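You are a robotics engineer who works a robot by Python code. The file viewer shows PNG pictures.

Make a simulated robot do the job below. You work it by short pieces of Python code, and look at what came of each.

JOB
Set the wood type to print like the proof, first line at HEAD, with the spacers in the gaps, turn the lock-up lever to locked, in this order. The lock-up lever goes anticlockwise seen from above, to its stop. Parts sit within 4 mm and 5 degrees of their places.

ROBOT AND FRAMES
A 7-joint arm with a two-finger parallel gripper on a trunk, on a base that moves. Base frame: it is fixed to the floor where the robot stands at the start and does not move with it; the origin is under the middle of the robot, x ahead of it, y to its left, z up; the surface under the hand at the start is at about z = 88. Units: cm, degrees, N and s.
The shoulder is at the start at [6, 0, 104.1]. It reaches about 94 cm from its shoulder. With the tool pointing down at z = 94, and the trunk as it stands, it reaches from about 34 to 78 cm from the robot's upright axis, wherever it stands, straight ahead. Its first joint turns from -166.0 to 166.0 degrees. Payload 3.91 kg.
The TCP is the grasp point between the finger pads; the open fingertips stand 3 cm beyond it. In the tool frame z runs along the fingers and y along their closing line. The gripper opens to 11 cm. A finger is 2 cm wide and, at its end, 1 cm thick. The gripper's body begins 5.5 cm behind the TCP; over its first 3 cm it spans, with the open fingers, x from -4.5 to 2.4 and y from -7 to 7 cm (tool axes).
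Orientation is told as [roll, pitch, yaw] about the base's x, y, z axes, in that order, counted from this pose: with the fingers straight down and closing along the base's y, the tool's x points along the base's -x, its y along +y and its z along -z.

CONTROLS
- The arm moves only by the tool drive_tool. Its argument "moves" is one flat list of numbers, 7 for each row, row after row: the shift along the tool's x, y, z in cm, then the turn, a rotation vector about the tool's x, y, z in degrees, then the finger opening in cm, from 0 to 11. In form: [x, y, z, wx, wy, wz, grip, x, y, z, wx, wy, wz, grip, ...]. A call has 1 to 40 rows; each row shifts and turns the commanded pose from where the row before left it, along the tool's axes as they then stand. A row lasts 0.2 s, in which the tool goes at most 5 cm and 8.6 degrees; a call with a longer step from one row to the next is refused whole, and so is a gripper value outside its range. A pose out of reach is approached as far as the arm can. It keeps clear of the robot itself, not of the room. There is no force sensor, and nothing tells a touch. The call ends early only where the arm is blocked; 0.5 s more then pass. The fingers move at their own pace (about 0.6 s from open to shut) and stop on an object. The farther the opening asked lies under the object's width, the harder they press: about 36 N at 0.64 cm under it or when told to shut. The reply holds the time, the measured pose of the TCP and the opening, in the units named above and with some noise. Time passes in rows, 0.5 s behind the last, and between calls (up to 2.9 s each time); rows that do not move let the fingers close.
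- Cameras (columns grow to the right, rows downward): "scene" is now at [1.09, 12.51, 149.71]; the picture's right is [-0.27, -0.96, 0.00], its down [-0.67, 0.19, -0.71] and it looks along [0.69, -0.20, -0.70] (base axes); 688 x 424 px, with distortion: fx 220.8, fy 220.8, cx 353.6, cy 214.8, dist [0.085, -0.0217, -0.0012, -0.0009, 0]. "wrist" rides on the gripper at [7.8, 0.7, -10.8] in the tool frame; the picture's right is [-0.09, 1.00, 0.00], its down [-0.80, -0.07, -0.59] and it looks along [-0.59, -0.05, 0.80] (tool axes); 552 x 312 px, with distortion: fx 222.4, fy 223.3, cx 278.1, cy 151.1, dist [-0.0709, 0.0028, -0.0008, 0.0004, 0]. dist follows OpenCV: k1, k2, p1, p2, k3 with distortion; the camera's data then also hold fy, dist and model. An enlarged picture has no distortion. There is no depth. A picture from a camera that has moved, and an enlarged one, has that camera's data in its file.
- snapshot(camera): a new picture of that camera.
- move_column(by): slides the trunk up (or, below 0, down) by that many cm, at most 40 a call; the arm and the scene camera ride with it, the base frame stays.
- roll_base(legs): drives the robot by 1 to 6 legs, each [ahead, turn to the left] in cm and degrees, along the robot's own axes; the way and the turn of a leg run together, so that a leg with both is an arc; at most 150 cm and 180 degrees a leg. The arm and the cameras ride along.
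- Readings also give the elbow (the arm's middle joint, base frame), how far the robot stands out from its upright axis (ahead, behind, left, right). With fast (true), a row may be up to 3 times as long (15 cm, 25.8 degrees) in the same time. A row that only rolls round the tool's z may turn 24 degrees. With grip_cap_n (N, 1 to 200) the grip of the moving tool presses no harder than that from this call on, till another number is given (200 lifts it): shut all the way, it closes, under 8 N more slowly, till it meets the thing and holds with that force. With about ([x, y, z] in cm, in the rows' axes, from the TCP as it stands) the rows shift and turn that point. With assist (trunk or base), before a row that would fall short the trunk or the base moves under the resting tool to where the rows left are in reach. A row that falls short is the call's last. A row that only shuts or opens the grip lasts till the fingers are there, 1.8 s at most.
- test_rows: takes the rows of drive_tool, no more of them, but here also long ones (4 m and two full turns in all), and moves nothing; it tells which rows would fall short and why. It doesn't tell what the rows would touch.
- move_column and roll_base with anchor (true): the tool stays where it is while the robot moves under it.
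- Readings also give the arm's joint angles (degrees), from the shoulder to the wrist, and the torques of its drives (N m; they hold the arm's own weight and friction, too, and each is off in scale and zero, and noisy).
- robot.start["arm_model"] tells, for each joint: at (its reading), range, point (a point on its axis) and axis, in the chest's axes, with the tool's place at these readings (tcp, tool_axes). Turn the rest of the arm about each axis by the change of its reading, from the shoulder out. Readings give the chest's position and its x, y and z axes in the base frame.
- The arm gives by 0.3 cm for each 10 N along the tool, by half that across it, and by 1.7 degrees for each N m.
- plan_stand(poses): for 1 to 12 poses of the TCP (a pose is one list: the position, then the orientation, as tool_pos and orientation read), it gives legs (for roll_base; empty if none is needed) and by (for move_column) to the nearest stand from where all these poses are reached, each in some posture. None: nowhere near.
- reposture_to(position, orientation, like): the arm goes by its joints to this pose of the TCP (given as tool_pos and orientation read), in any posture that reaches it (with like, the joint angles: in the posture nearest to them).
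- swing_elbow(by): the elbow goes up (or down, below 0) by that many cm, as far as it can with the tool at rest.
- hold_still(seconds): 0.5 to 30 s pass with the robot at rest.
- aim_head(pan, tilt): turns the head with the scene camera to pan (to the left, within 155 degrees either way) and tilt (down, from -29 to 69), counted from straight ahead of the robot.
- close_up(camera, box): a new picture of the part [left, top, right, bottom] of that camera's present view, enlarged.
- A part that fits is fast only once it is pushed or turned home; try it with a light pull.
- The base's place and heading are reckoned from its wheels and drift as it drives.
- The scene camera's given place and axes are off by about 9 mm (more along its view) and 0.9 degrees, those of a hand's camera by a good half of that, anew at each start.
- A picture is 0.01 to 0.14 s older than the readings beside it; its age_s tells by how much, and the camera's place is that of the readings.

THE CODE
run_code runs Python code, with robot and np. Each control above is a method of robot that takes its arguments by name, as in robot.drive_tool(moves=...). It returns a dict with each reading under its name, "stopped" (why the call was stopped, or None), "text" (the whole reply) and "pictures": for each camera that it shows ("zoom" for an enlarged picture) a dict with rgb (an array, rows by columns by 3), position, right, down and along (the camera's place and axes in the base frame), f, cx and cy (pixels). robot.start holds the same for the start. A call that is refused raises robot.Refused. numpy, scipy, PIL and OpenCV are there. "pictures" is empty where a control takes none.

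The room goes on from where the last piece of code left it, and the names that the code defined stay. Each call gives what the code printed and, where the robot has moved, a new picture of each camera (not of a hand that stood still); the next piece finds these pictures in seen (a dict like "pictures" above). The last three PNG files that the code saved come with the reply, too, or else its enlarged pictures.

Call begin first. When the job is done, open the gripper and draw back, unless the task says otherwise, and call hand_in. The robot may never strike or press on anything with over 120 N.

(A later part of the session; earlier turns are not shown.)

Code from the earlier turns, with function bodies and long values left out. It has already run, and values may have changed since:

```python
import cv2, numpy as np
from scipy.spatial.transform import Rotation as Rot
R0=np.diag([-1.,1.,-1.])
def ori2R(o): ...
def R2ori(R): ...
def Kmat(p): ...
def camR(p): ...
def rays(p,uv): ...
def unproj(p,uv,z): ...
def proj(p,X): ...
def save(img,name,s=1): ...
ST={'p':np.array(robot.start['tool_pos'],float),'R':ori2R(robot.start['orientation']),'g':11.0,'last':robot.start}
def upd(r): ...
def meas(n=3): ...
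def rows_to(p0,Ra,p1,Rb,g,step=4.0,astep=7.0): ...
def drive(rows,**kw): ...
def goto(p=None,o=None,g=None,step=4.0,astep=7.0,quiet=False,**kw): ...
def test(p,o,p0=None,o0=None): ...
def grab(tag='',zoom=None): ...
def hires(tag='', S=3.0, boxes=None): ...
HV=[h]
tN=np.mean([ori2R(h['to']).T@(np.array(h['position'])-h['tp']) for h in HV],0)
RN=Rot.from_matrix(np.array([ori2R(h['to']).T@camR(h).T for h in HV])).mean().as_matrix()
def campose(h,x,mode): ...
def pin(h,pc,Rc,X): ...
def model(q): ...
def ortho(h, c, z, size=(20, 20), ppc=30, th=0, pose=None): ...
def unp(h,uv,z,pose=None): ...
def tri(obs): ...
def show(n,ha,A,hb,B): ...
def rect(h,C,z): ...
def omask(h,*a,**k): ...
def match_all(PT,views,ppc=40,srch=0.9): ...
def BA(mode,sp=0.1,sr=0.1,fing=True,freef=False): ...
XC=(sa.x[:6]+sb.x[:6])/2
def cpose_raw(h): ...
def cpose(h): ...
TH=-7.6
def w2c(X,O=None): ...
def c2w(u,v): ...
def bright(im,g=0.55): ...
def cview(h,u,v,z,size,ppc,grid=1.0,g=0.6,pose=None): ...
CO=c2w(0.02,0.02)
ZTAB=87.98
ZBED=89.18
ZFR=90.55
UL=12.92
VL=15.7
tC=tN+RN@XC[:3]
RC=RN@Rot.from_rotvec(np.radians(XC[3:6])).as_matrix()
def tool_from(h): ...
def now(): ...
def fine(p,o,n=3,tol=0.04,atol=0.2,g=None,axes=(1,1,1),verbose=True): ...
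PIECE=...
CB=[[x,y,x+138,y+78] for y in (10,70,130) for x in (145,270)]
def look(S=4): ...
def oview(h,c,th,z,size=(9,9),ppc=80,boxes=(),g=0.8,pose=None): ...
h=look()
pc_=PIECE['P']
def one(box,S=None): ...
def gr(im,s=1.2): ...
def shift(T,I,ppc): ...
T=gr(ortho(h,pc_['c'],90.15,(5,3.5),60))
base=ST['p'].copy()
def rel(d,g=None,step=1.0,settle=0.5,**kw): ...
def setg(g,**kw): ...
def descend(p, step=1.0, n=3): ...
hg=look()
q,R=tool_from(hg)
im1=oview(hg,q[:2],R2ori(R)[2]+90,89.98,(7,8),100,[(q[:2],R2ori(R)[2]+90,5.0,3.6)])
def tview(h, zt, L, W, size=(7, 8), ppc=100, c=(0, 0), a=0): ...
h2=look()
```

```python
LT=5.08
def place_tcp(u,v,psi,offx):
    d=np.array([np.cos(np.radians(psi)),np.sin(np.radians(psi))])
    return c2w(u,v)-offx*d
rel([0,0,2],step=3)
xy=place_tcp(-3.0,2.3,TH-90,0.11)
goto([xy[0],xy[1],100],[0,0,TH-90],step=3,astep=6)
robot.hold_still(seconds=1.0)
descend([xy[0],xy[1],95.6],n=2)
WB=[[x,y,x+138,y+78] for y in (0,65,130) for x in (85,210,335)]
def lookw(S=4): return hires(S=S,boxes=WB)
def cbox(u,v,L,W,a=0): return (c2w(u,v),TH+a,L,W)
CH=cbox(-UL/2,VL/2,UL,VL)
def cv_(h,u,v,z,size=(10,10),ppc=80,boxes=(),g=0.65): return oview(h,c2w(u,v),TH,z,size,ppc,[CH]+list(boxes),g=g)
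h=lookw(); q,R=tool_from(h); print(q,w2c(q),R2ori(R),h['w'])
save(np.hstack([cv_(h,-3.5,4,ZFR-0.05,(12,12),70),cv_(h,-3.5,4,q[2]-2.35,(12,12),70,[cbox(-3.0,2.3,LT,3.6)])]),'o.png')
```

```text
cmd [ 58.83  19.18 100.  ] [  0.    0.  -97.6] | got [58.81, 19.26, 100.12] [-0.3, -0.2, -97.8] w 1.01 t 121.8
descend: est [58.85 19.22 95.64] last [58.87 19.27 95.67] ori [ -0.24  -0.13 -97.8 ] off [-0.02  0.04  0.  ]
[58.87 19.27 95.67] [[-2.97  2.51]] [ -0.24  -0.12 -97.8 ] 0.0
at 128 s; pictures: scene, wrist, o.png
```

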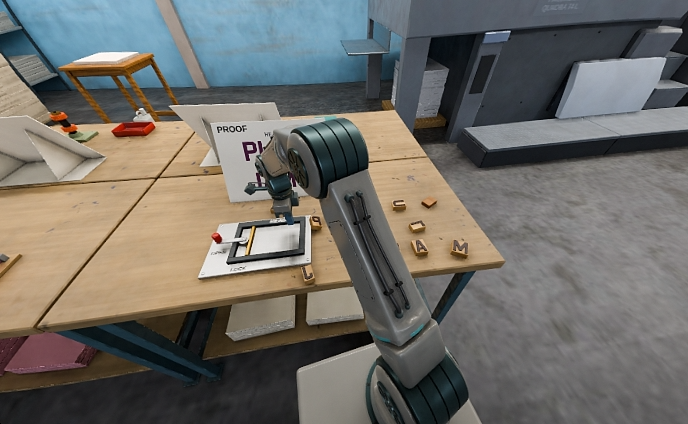

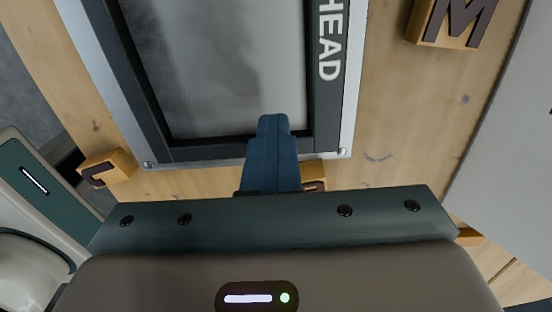

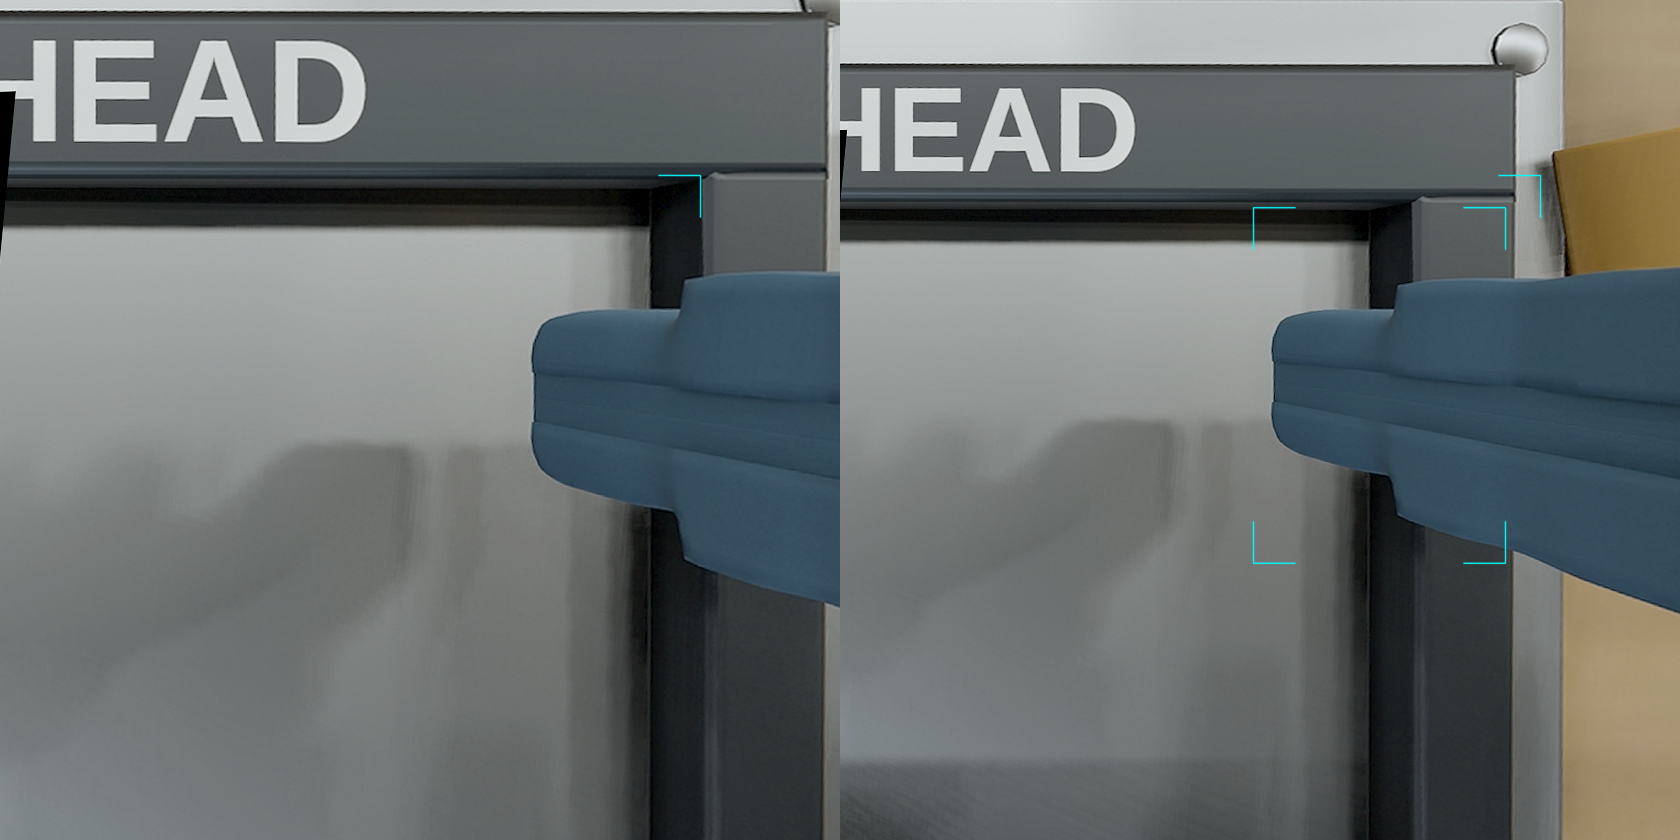

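```python
rel([0,0,6],g=6.4,step=3)
goto([60,6,101],[0,10,-50],step=3)
robot.hold_still(seconds=1.0)
h=hires(); save(h['rgb'],'h.png')
save(ortho(h,(58,7),90.0,(24,20),40),'o.png')
```

```text
cmd [ 60.   6. 101.] [ -0.  10. -50.] | got [60.08, 6.14, 100.91] [-0.2, 10.3, -50.2] w 6.43 t 131.3
at 133 s; pictures: scene, wrist, h.png, o.png
```

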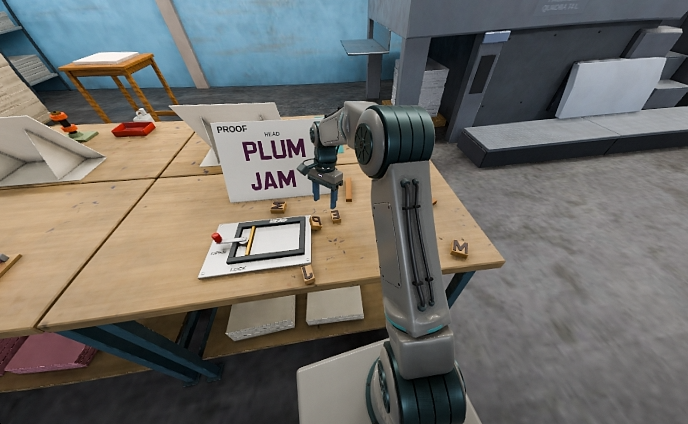

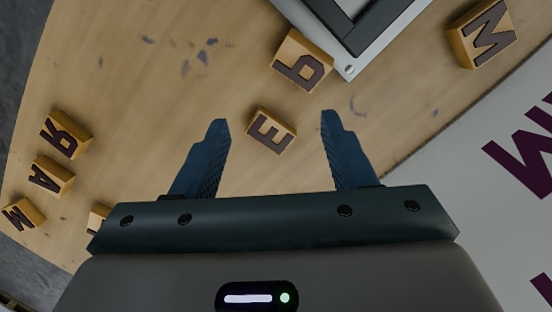

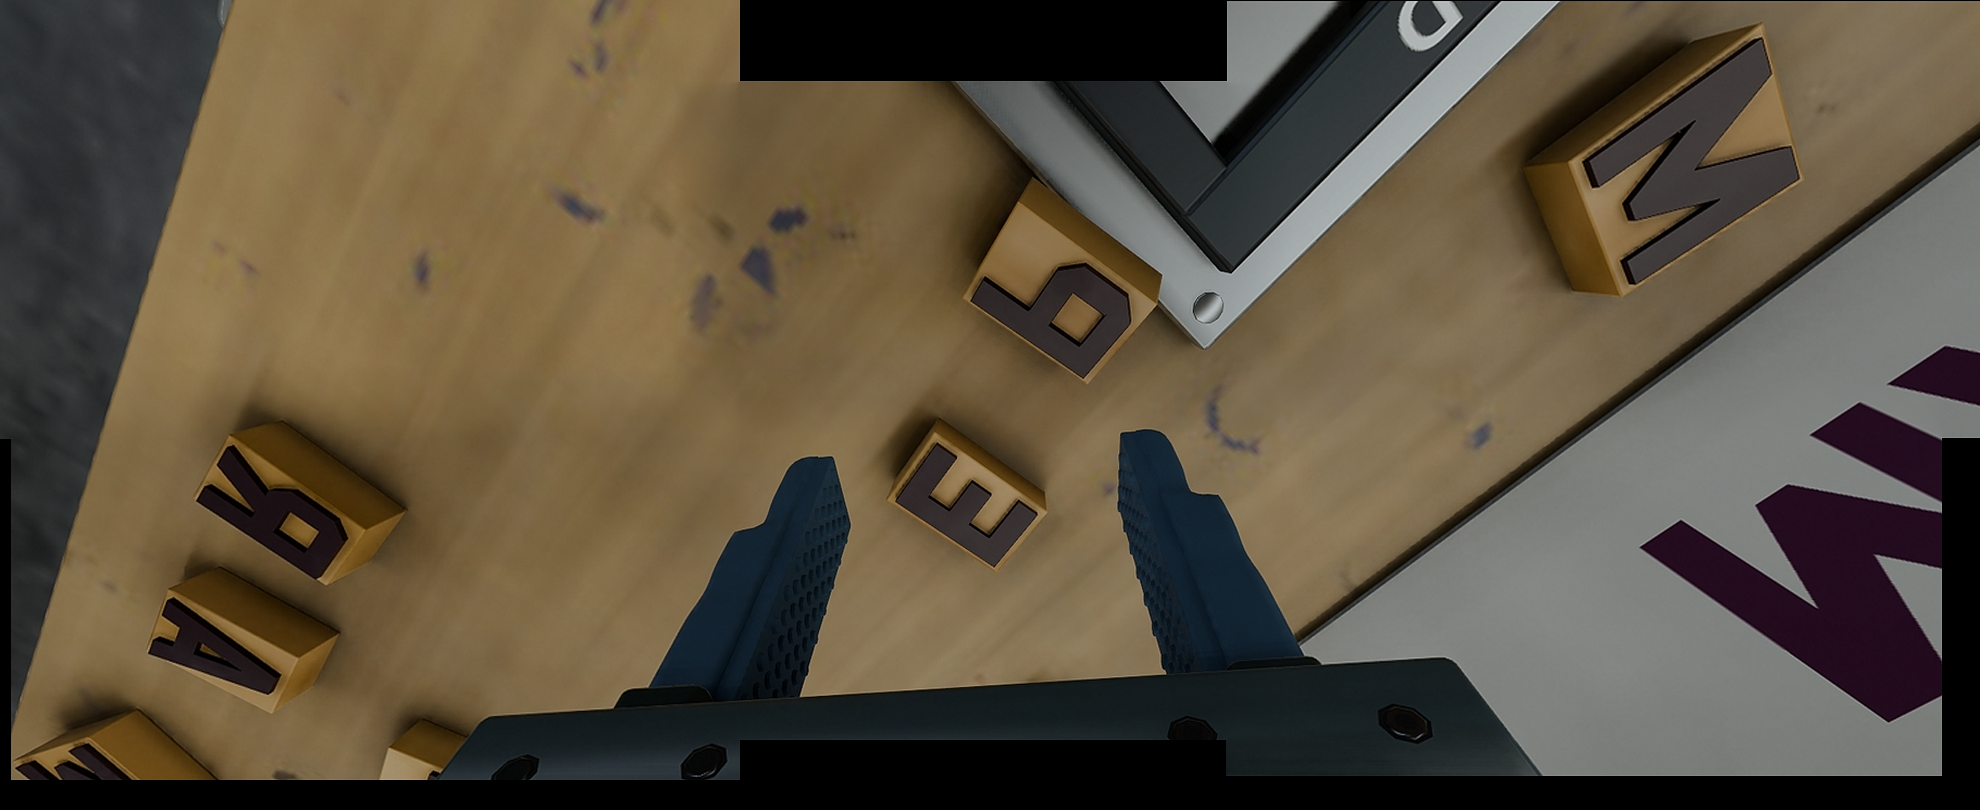

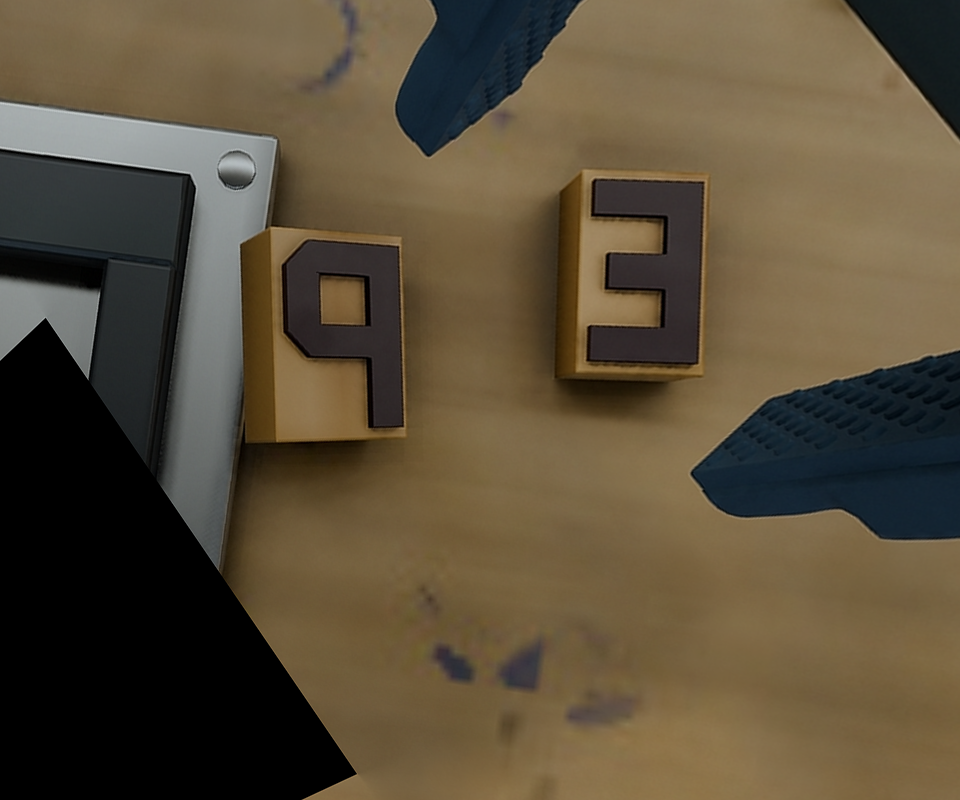

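```python
ha=h
goto([58.6,8,99],[0,0,-110],step=3); robot.hold_still(seconds=1.0)
hb=hires(); save(hb['rgb'][:760,500:1500],'h.png')
goto([58.6,11,99],[0,0,-10],step=3); robot.hold_still(seconds=1.0)
hc=hires(); save(hc['rgb'][:760,500:1500],'h2.png')
```

```text
cmd [58.6  8.  99. ] [   0.    0. -110.] | got [58.46, 8.16, 98.96] [-0.2, 0.1, -110.3] w 6.43 t 135.6
cmd [58.6 11.  99. ] [  0.   0. -10.] | got [58.51, 11.23, 99.01] [-0.3, 0.1, -10.1] w 6.43 t 141.1
at 143 s; pictures: scene, wrist, h.png, h2.png
```

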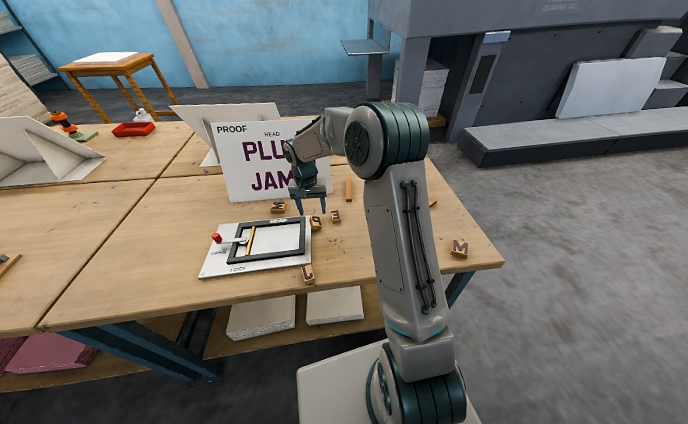

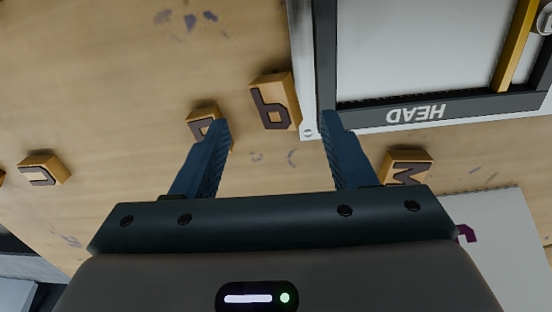

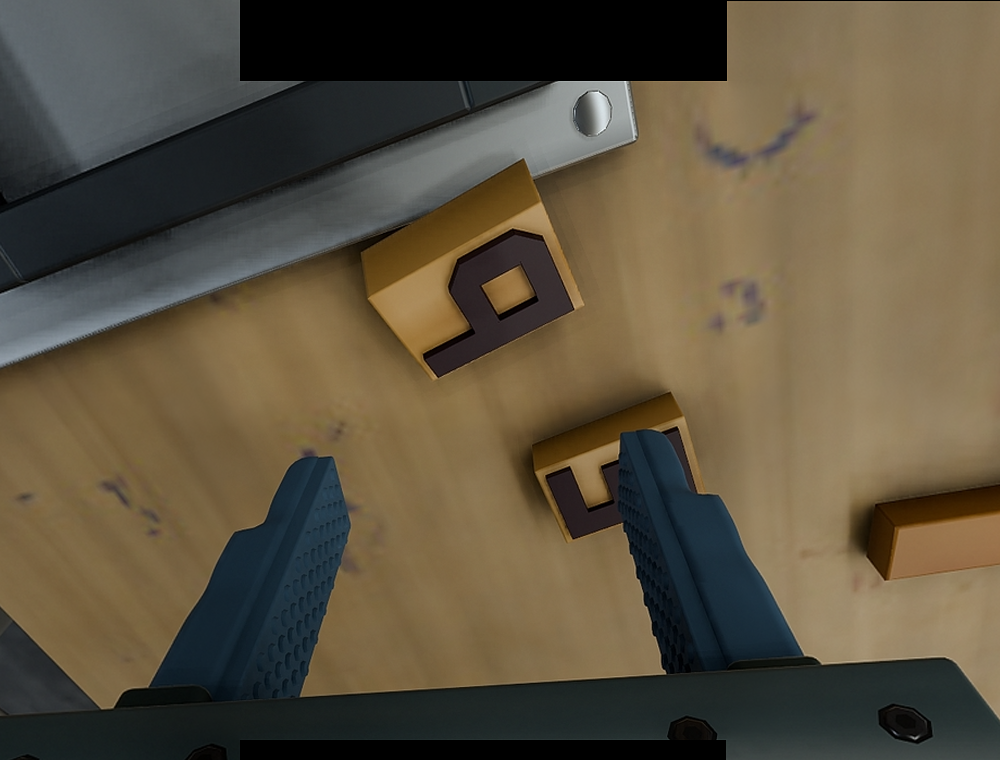

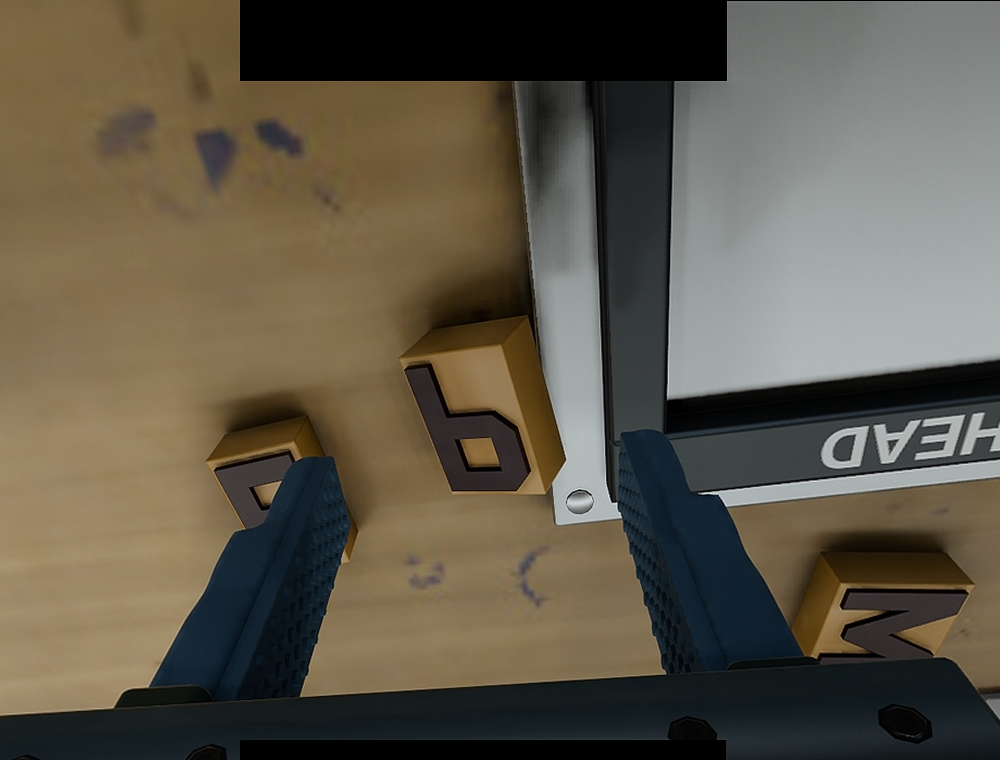

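```python
C=[[(1018,211),(368,299),(502,345)],[(1158,302),(541,203),(546,494)],[(1088,383),(584,305),(450,493)],[(963,297),(434,381),(400,359)]]
X=[]
for a,b,c in C:
    x,e=tri([(ha,a),(hb,(b[0]+500,b[1])),(hc,(c[0]+500,c[1]))]); X.append(x); print(x,e)
X=np.array(X); cen=X.mean(0); al=(X[1]-X[0]+X[2]-X[3])/2; aw=(X[2]-X[1]+X[3]-X[0])/2
print(cen,al,aw,np.linalg.norm(al),np.linalg.norm(aw)); n=np.cross(aw,al); n/=np.linalg.norm(n); print(n,np.degrees(np.arccos(n[2])))
yt=al/np.linalg.norm(al); zt=-n; zt-=yt*(zt@yt); zt/=np.linalg.norm(zt); Rp=np.c_[np.cross(yt,zt),yt,zt]; print(R2ori(Rp))
```

```text
[57.03 12.02 91.35] 0.1849231257310244
[62.01 12.25 91.46] 0.0056316519176727795
[62.12  8.97 89.78] 0.05668734346423794
[57.1   8.88 89.92] 0.018113610333187587
[59.56 10.53 90.63] [ 5.    0.16 -0.02] [ 0.09 -3.21 -1.55] 5.001330666899194 3.5708136045568204
[ 0.02 -0.43  0.9 ] 25.763380767120182
[ -0.21  25.76 -88.23]
at 143 s; pictures: none, as the robot has not moved
```

```python
op=[-0.2,25.8,-88.2]; pt=cen+1.6*n
goto(pt+5*n,op,g=6.6,step=3); robot.hold_still(seconds=1.0)
q,R=now(); off=q-ST['p']; print(off)
goto(pt+2*n-off,step=1,quiet=True); robot.hold_still(seconds=0.5); q,R=now(); off=(off+2*(q-ST['p']))/3; print(off)
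goto(pt-off,step=0.7); 
setg(0,grip_cap_n=18); robot.hold_still(seconds=0.5)
h1=look()
rel([0,-0.5,2.0],step=0.7)
goto([57,7,95.0],[0,0,-88.2],step=1,astep=3)
goto([51,-2,94.0],step=1.5)
robot.hold_still(seconds=0.5)
h2=look(); print(h1['w'],h2['w'])
save(np.hstack([tview(h1,-1.6,LT,3.6),tview(h2,-1.6,LT,3.6)]),'o.png')
```

```text
cmd [59.68  7.66 96.57] [ -0.2  25.8 -88.2] | got [59.63, 7.89, 96.69] [-0.4, 25.8, -88.7] w 6.61 t 146.0
[-0.09  0.11  0.09]
[-0.08  0.13  0.06]
cmd [59.67  9.71 92.01] [ -0.2  25.8 -88.2] | got [59.57, 9.82, 92.09] [-0.3, 25.8, -88.5] w 6.61 t 150.7
width 4.97
cmd [57.  7. 95.] [  0.    0.  -88.2] | got [56.98, 7.16, 95.27] [-0.2, -0.3, -88.6] w 4.97 t 158.3
cmd [51. -2. 94.] [  0.    0.  -88.2] | got [51.1, -1.96, 94.15] [-0.2, -0.2, -88.6] w 4.97 t 160.4
4.97 4.97
at 162 s; pictures: scene, wrist, o.png
```

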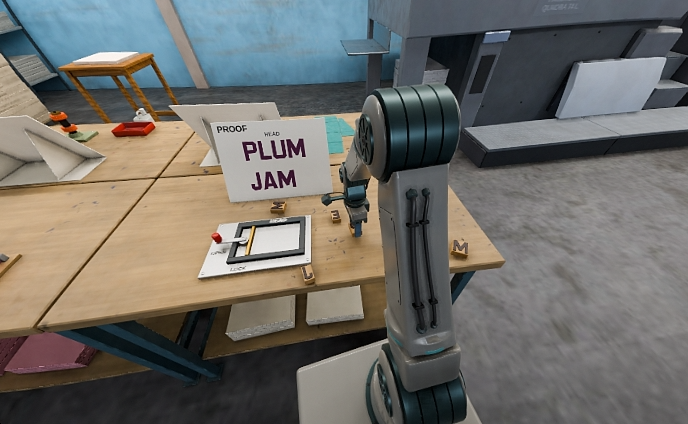

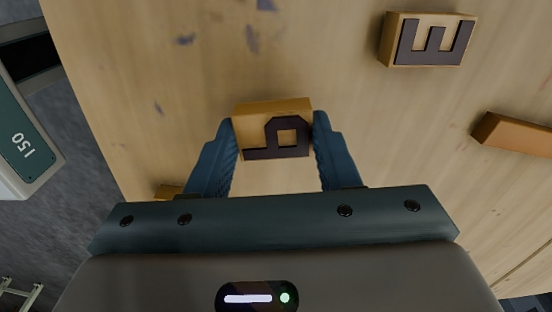

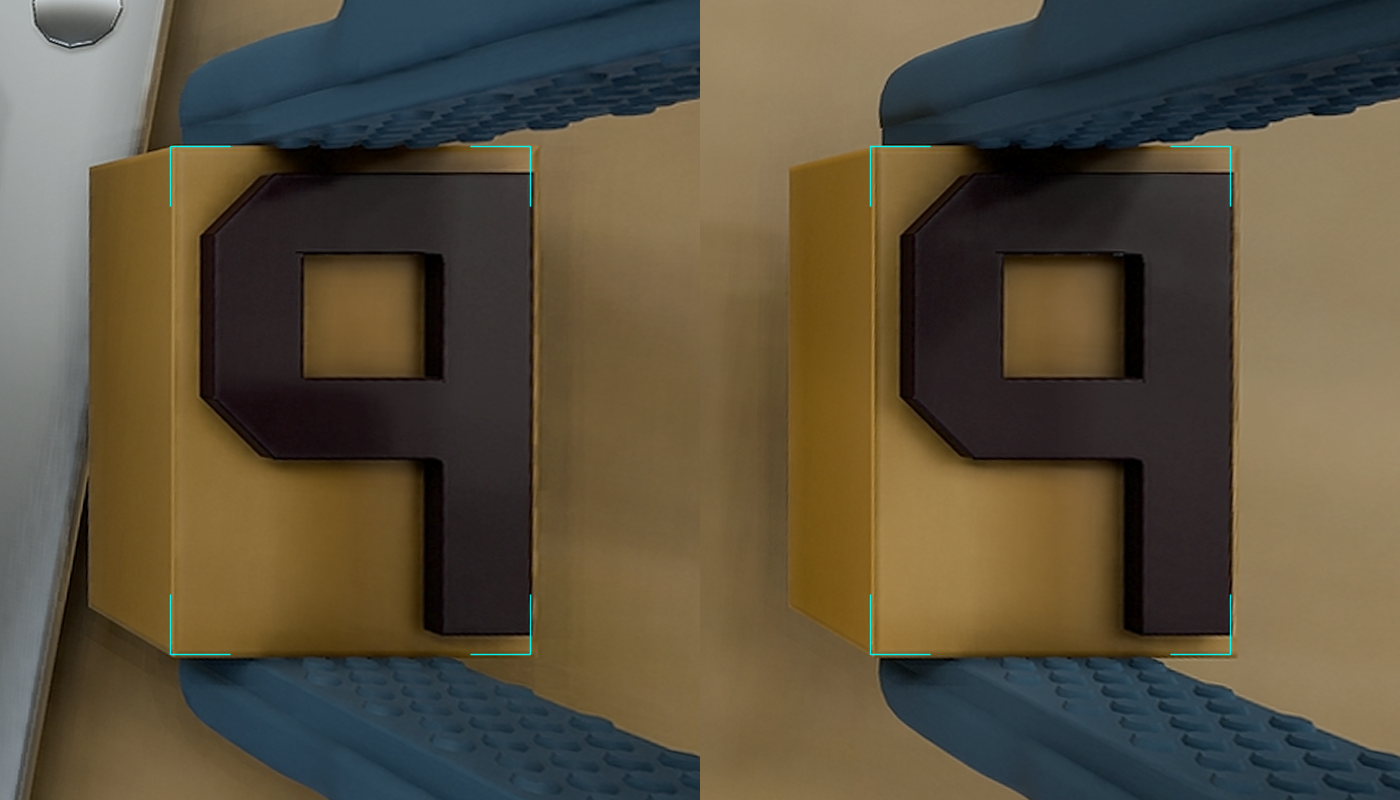

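```python
TP=(R0@tC,R0@RC)
def tshift(ha,hb,zt,size=(3.0,4.4)):
    T=gr(ortho(ha,(0,0),zt,size,80,th=90,pose=TP)); I=gr(ortho(hb,(0,0),zt,(size[0]+1.2,size[1]+1.2),80,th=90,pose=TP))
    return shift(T,I,80)
HB=[207,80,345,170]
descend([51,-2,92.0],n=2)
za=one(HB)
p0=ST['p'].copy()
for k in range(2):
    goto(p0+[0,-8,0],[0,0,10],step=3,astep=6,quiet=True); zb=one(HB); print(zb['w'],tshift(za,zb,-1.4))
    goto(p0,[0,0,-88.2],step=3,astep=6,quiet=True); zb=one(HB); print(zb['w'],tshift(za,zb,-1.4))
robot.hold_still(seconds=10); zb=one(HB); print(zb['w'],tshift(za,zb,-1.4))
save(np.hstack([tview(za,-1.6,LT,3.6,ppc=60),tview(zb,-1.6,LT,3.6,ppc=60)]),'o.png')
```

```text
descend: est [50.98 -1.98 92.  ] last [50.97 -1.96 92.  ] ori [ -0.17  -0.14 -88.56] off [-0.1   0.13  0.09]
4.97 (array([0.08, 0.01]), np.float32(0.86395955))
4.97 (array([0., 0.]), np.float32(0.99899))
4.97 (array([0.08, 0.01]), np.float32(0.8634189))
4.97 (array([0., 0.]), np.float32(0.99889))
4.97 (array([0., 0.]), np.float32(0.9989744))
at 194 s; pictures: scene, wrist, o.png
```

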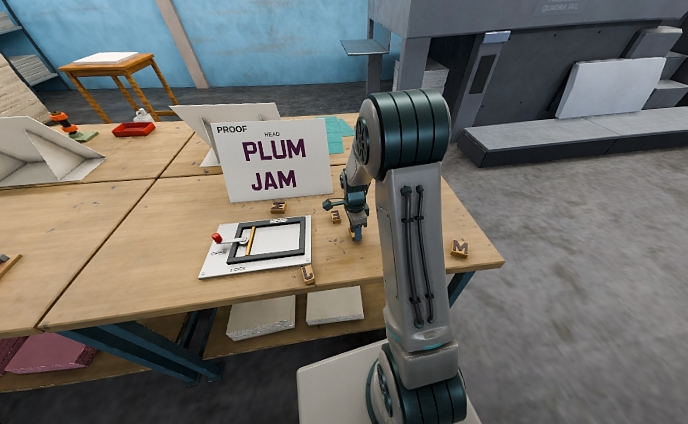

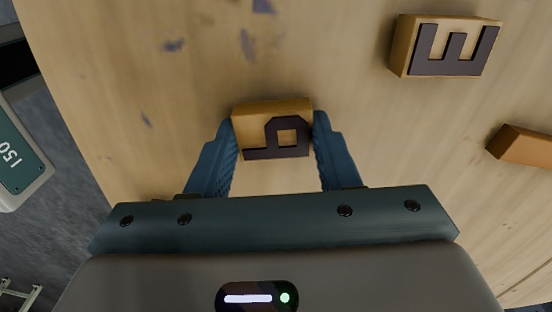

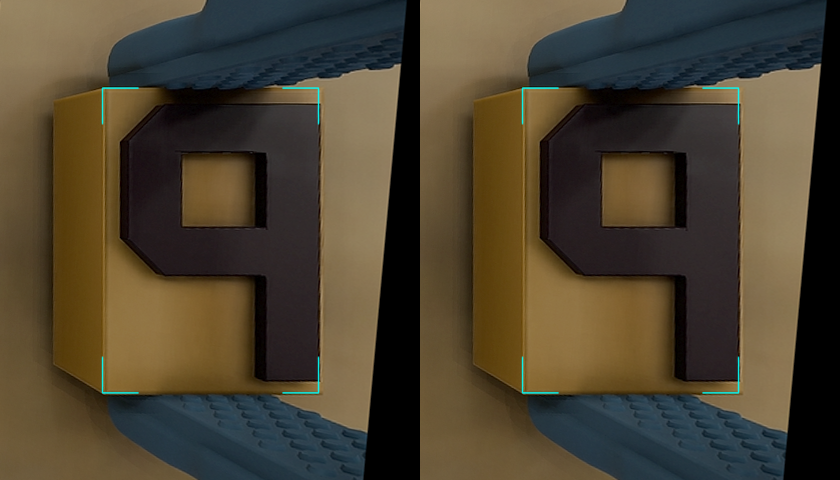

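```python
rel([0,0,-0.42],step=0.2)
setg(5.9)
rel([0,0,0.75],step=0.5)
setg(0); robot.hold_still(seconds=0.5)
za=one(HB)
rel([0,0,0.35],step=0.2)
zb=one(HB); print(zb['w'],tshift(za,zb,-2.15))
p0=ST['p'].copy(); ims=[tview(za,-2.35,LT,3.6,ppc=50)]
for k in range(3):
    goto(p0+[0,-6,0],[0,0,-30],step=3,astep=6,quiet=True); zb=one(HB); print(zb['w'],tshift(za,zb,-2.15))
    if zb['w']<4.5: break
    goto(p0,[0,0,-88.2],step=3,astep=6,quiet=True); zb=one(HB); print(zb['w'],tshift(za,zb,-2.15))
    ims.append(tview(zb,-2.35,LT,3.6,ppc=50))
    if zb['w']<4.5: break
save(np.hstack(ims),'o.png')
```

```text
width 5.89
width 5.01
5.01 (array([-0., -0.]), np.float32(0.9994741))
5.01 (array([0.05, 0.01]), np.float32(0.84312326))
5.01 (array([-0.,  0.]), np.float32(0.9994746))
5.01 (array([0.05, 0.01]), np.float32(0.8417437))
5.01 (array([0., 0.]), np.float32(0.99912673))
5.01 (array([0.05, 0.01]), np.float32(0.8420504))
5.01 (array([0., 0.]), np.float32(0.999204))
at 221 s; pictures: scene, wrist, o.png
```

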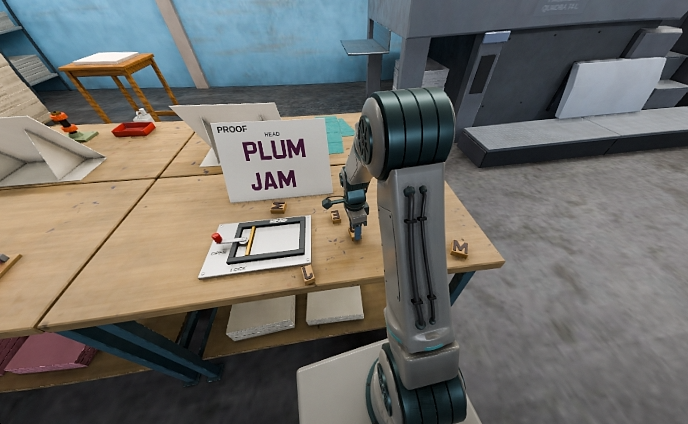

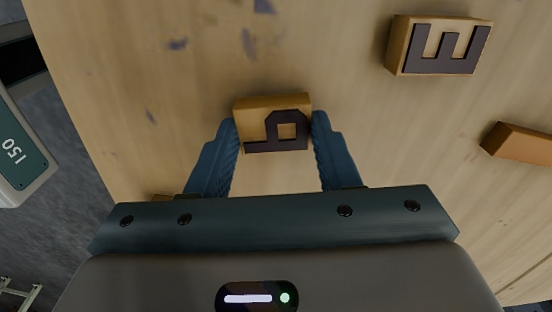

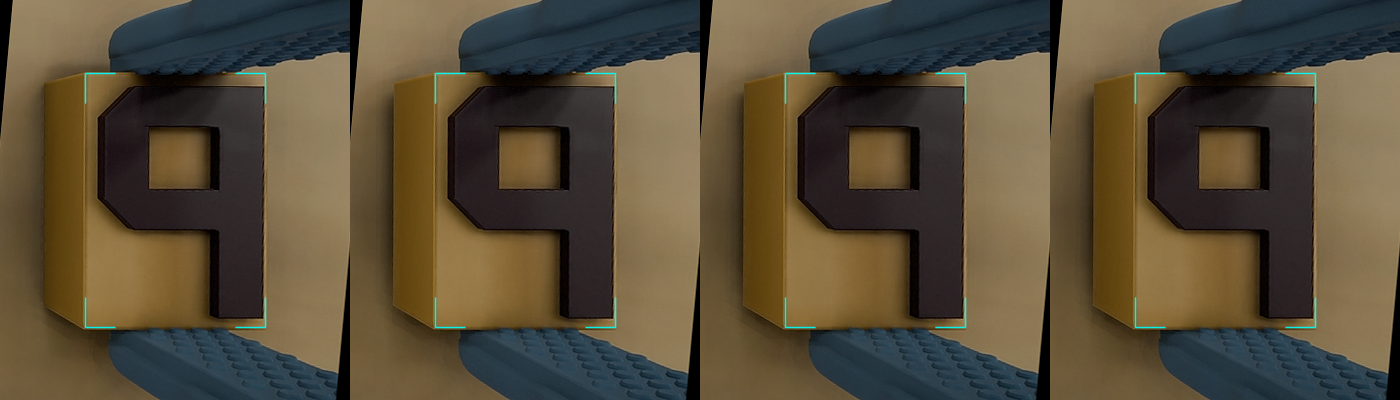

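```python
rel([0,0,-0.36],step=0.2); setg(5.9); rel([0,0,-0.75],step=0.5); setg(0); robot.hold_still(seconds=0.5)
za=one(HB); print(tool_from(za)[0],za['w'])
rel([0,0,3.7],step=1.5)
xy=place_tcp(-4.7,2.4,TH-90,0.0)
goto([xy[0],xy[1],95.3],[0,0,TH-90],step=1.5,astep=4)
zb=one(HB); print(zb['w'],tshift(za,zb,-1.4)); assert zb['w']>4.5
descend([xy[0],xy[1],94.6],n=1)
h=lookw(); q,R=tool_from(h); print(q,w2c(q),R2ori(R),h['w'])
save(np.hstack([cv_(h,-4,4,ZFR-0.05,(11,11),60),cv_(h,-4,4,q[2]-1.6,(11,11),60,[cbox(-4.7,2.4,LT,3.6)])]),'o.png')
```

```text
width 5.9
width 4.95
[51.04 -1.97 91.47] 4.95
cmd [57.14 19.39 95.3 ] [  0.    0.  -97.6] | got [57.29, 19.31, 95.25] [-0.2, -0.3, -97.9] w 4.95 t 231.8
4.95 (array([-0.01, -0.01]), np.float32(0.9858755))
descend: est [57.06 19.47 94.61] last [57.01 19.51 94.61] ori [ -0.22  -0.3  -97.91] off [0.02 0.09 0.05]
[57.02 19.51 94.61] [[-4.84  2.5 ]] [ -0.22  -0.3  -97.91] 4.95
at 235 s; pictures: scene, wrist, o.png
```

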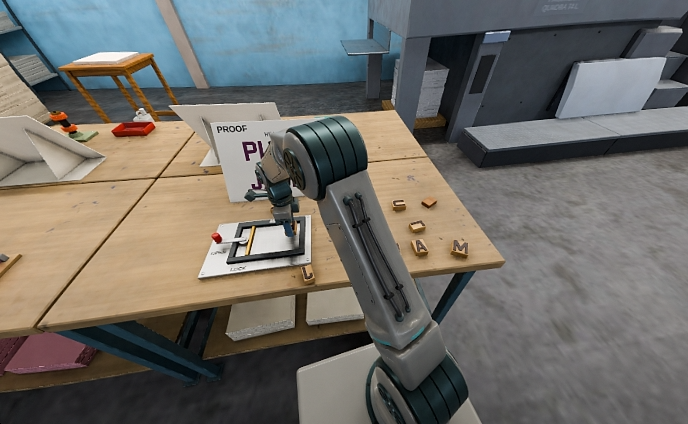

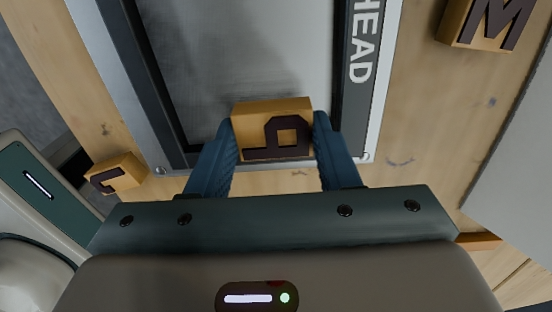

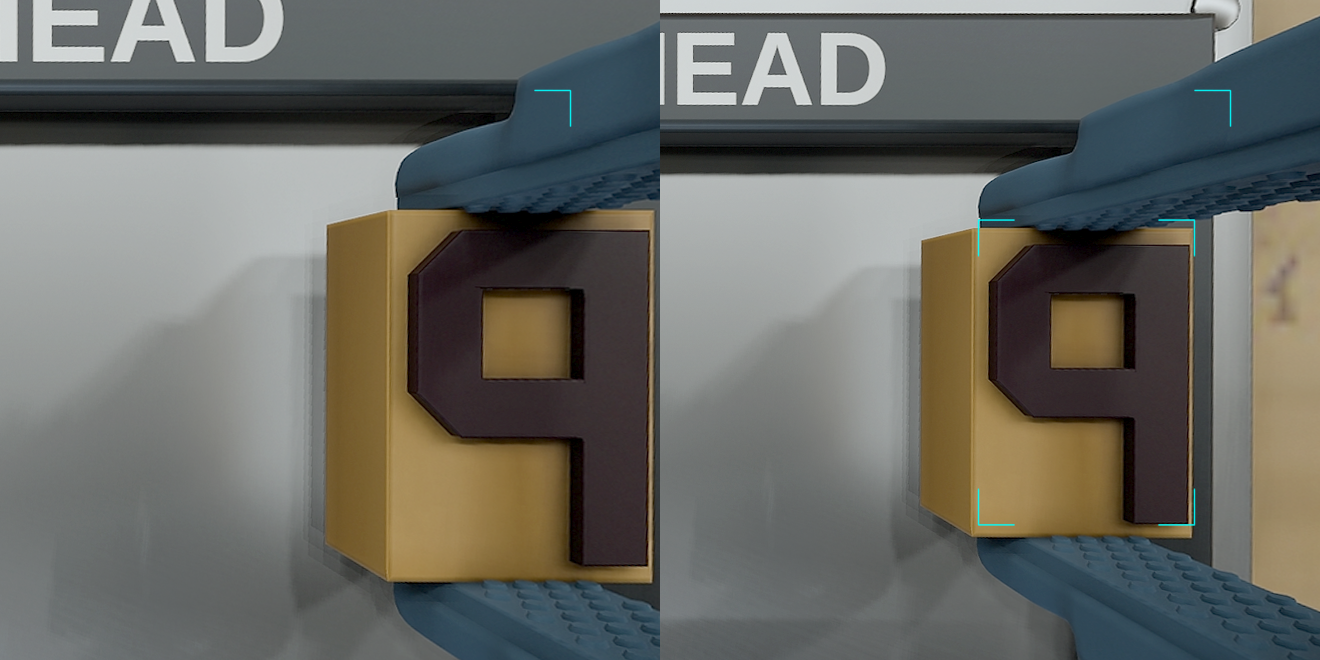

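```python
def cvec(du,dv,dz=0):
    d=c2w(du,dv)-CO; return np.array([d[0],d[1],dz])
e=descend([xy[0],xy[1],92.75],step=0.5,n=2)
setg(5.8)
rel([0,0,0.9],step=0.5); setg(0); 
rel([0,0,0.06]); 
q,R=now(); print(q,w2c(q))
cur=w2c((q+e)/2)[0]
rel(cvec(-2.75-cur[0],2.0-cur[1]),step=0.4)
h=lookw(); q,R=tool_from(h); print(q,w2c(q),R2ori(R),h['w'])
save(np.hstack([cv_(h,-3,3,ZFR-0.05,(10,10),80),cv_(h,-3,3,91.22,(10,10),80,[cbox(-2.54,1.8,LT,3.6)])]),'o.png')
```

```text
descend: est [57.12 19.38 92.71] last [57.09 19.36 92.67] ori [ -0.2   -0.26 -97.88] off [-0.02  0.13 -0.02]
width 5.77
width 4.98
[57.22 19.29 93.58] [[-4.61  2.31]]
[59.02 18.79 93.6 ] [[-2.76  2.05]] [ -0.23  -0.29 -97.89] 4.98
at 248 s; pictures: scene, wrist, o.png
```

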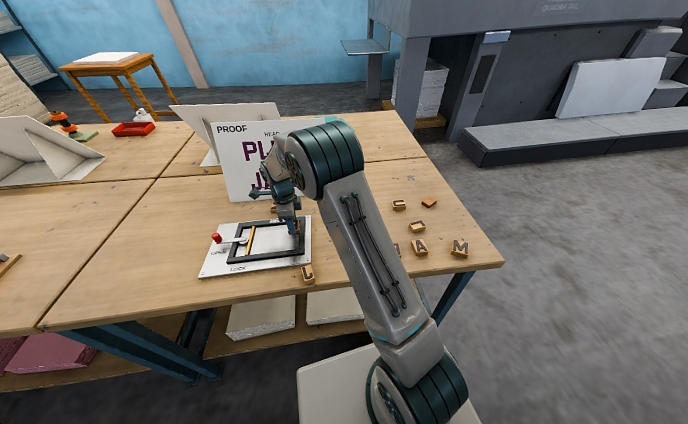

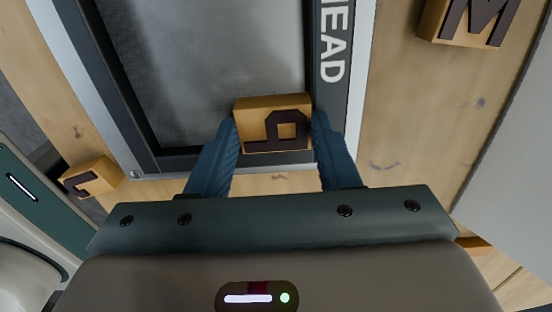

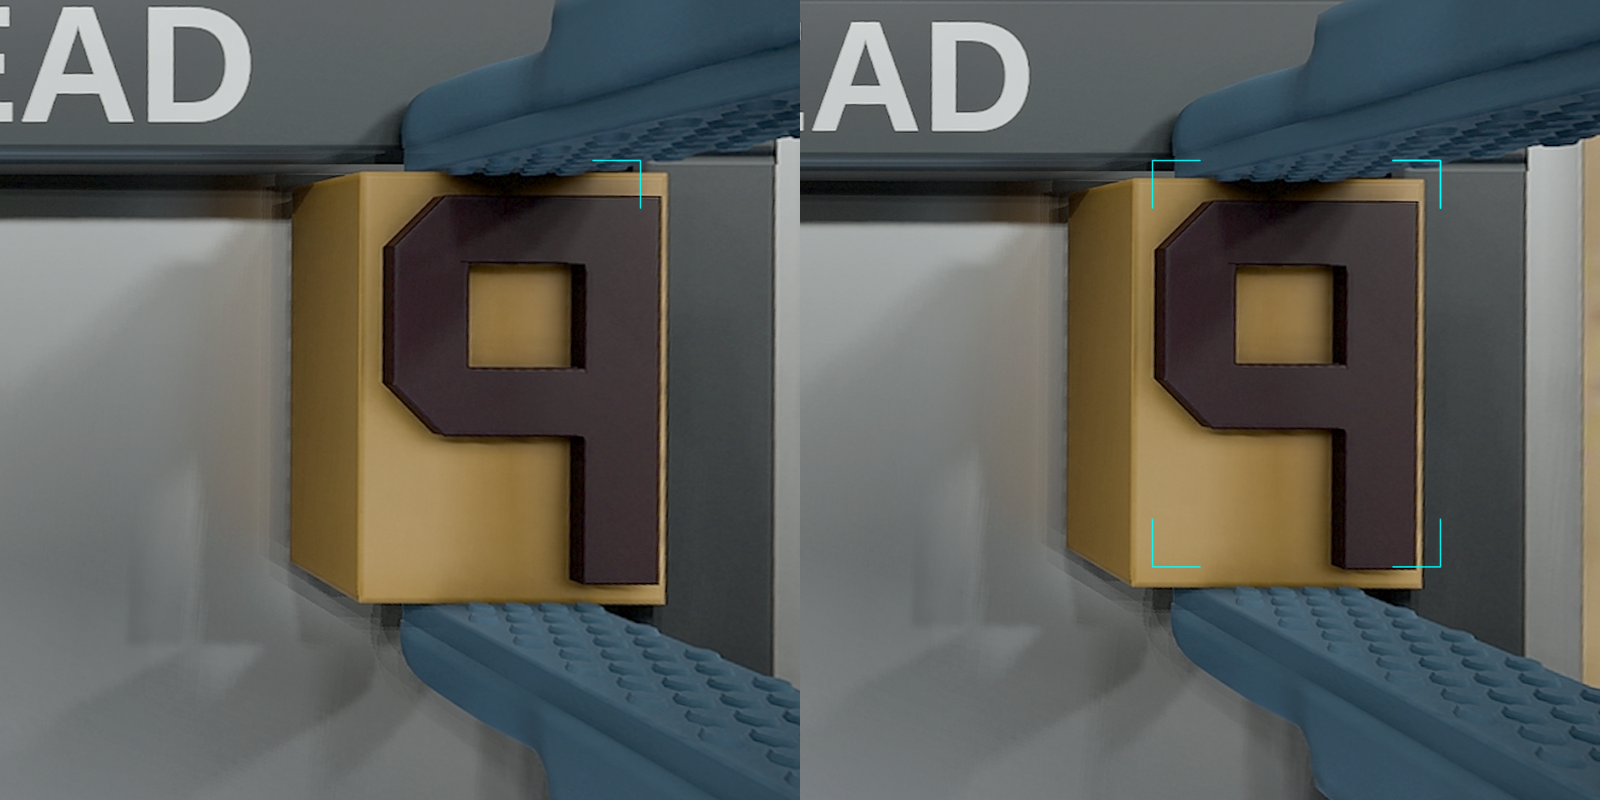

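```python
rel(cvec(0.22,-0.2),step=0.1)
rel([0,0,-0.04])
setg(5.9); rel([0,0,2],step=0.7); rel([0,0,2],step=2)
h=lookw(); im1=cv_(h,-3,3,91.18,(8,8),80,[cbox(-2.54,1.8,LT,3.6)])
def hover(n,side,z=96.5,g=6.6):
    P=PIECE[n]; psi=P['phi']+side*90
    goto([P['c'][0],P['c'][1],max(z,ST['p'][2])],[0,0,psi],g=g,step=3,astep=7,quiet=True)
    goto([P['c'][0],P['c'][1],z],quiet=True); robot.hold_still(seconds=1.0)
    h=look(); q,R=tool_from(h); print('hover',q,R2ori(R),ST['last']['joint angles'])
    return h,oview(h,P['c'],P['phi'],ZTAB+P.get('h',2.0),(8,8),80,[(P['c'],P['phi'],P.get('l',LT),P['w'])])
h,im2=hover('L',-1)
save(np.hstack([im1,im2]),'o.png')
```

```text
width 5.91
hover [ 47.71 -24.46  96.62] [0.11 0.02 1.51] [42.1, 25.5, 14.8, 105.7, -8.2, 49.9, -24.8]
at 261 s; pictures: scene, wrist, o.png
```

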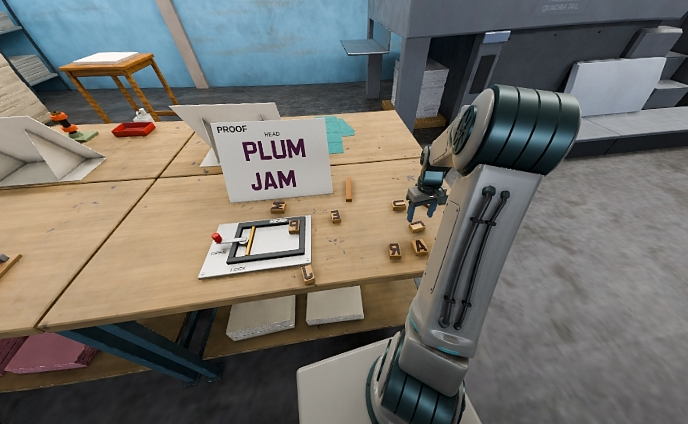

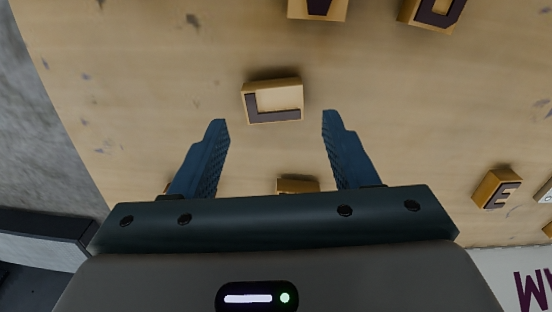

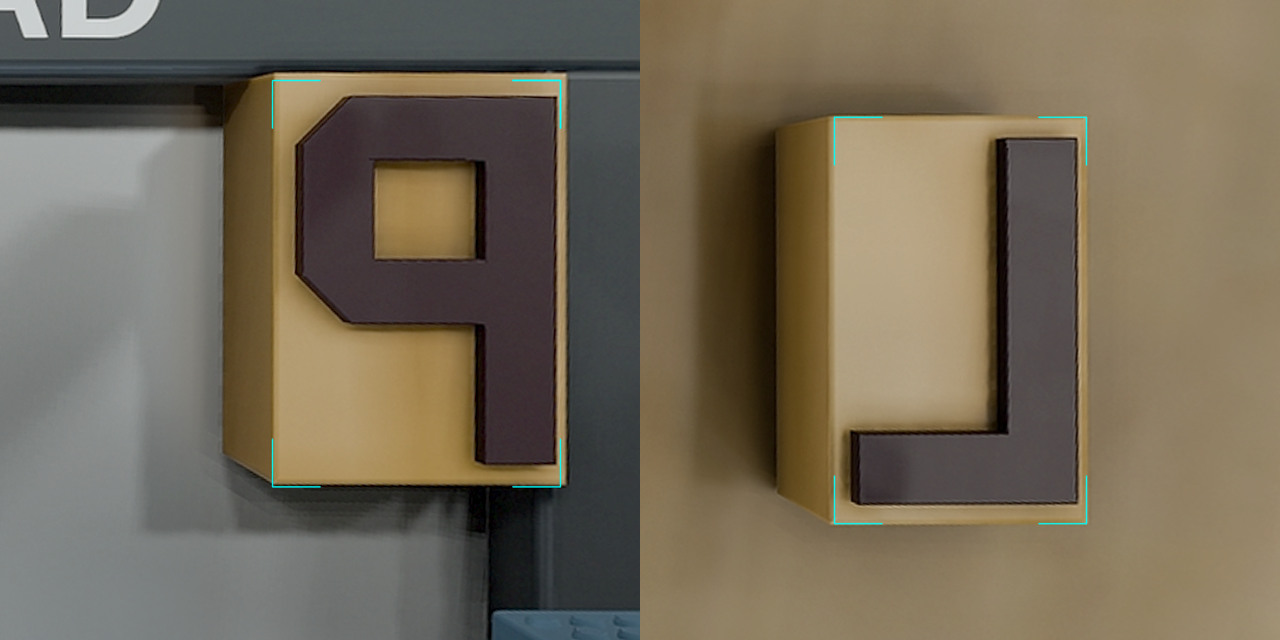

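```python
def pick(n,tip=0.6,wmin=4.5,cap=18):
    P=PIECE[n]
    e=descend([P['c'][0],P['c'][1],ZTAB+tip+3.0],n=3)
    w=setg(0,grip_cap_n=cap); robot.hold_still(seconds=0.5); assert w>wmin
    z=one(HB); q,R=tool_from(z); P['dz']=(e[2]*2+q[2])/3-ZTAB; P['z0']=z
    rel([0,0,1.0],step=0.5); print('picked',n,'dz',P['dz'],'w',z['w'])
def carry(n,xy,psi,z=96.0,wmin=4.5,via=()):
    goto([ST['p'][0],ST['p'][1],z],step=1.5,quiet=True)
    pts=[ST['p'][:2].copy()]+[np.array(v,float) for v in via]+[np.array(xy,float)]
    Ls=np.r_[0,np.cumsum([np.linalg.norm(b-a) for a,b in zip(pts[:-1],pts[1:])])]
    y0=R2ori(ST['R'])[2]; dy=(psi-y0+180)%360-180
    for p,l in zip(pts[1:],Ls[1:]):
        r=goto([p[0],p[1],z],[0,0,y0+dy*l/Ls[-1]],step=1.6,astep=4,quiet=True); assert r['width']>wmin, 'lost'
    robot.hold_still(seconds=1.0)
    q,R=now(); print('carried',w2c(q),q[2],R2ori(R),ST['last']['width'],ST['last']['joint angles']); assert ST['last']['width']>wmin
def set_and_slide(n,u0,v0,u1,v1,psi,vfirst=True):
    P=PIECE[n]; xy=c2w(u0,v0)
    e=descend([xy[0],xy[1],ZBED+P['dz']+0.02],step=0.6,n=3)
    setg(5.8)
    rel([0,0,93.62-e[2]],step=0.5); w=setg(0); assert w>4.5
    rel([0,0,0.07])
    q,R=now(); cur=w2c((q+e)/2)[0]
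    if vfirst: rel(cvec(0,v1-cur[1]),step=0.5,settle=0); rel(cvec(u1-cur[0],0),step=0.4)
    else: rel(cvec(u1-cur[0],v1-cur[1]),step=0.4)
def chk(u,v,boxes,size=(12,9),ppc=80,z=91.22):
    h=lookw(); q,R=tool_from(h); print('tcp',w2c(q),q[2],R2ori(R),h['w'])
    return h,cv_(h,u,v,z,size,ppc,boxes)
PIECE['L'].update(w=3.19)
pick('L')
carry('L',c2w(-4.7,5.9),TH-90)
set_and_slide('L',-4.7,5.9,-2.75,5.5,TH-90)
h,im=chk(-3,4.5,[cbox(-2.54,1.8,LT,3.6),cbox(-2.54,3.6+3.19/2,LT,3.19)]); save(im,'o.png')
```

```text
descend: est [ 47.8  -24.58  91.59] last [ 47.72 -24.55  91.61] ori [0.15 0.05 1.5 ] off [-0.22  0.14  0.05]
width 5.01
picked L dz 3.6089705003775805 w 5.01
carried [[-4.84  5.92]] 96.05003509979963 [  0.19   0.19 -97.6 ] 5.01 [-23.9, 35.4, 0.1, 88.2, 0.0, 56.1, 121.6]
descend: est [57.64 22.86 92.79] last [57.7  22.85 92.77] ori [  0.09   0.1  -97.59] off [-0.06  0.06  0.03]
width 5.82
width 4.99
tcp [[-2.8   5.34]] 93.64565499882406 [  0.08   0.07 -97.64] 4.99
at 295 s; pictures: scene, wrist, o.png
```

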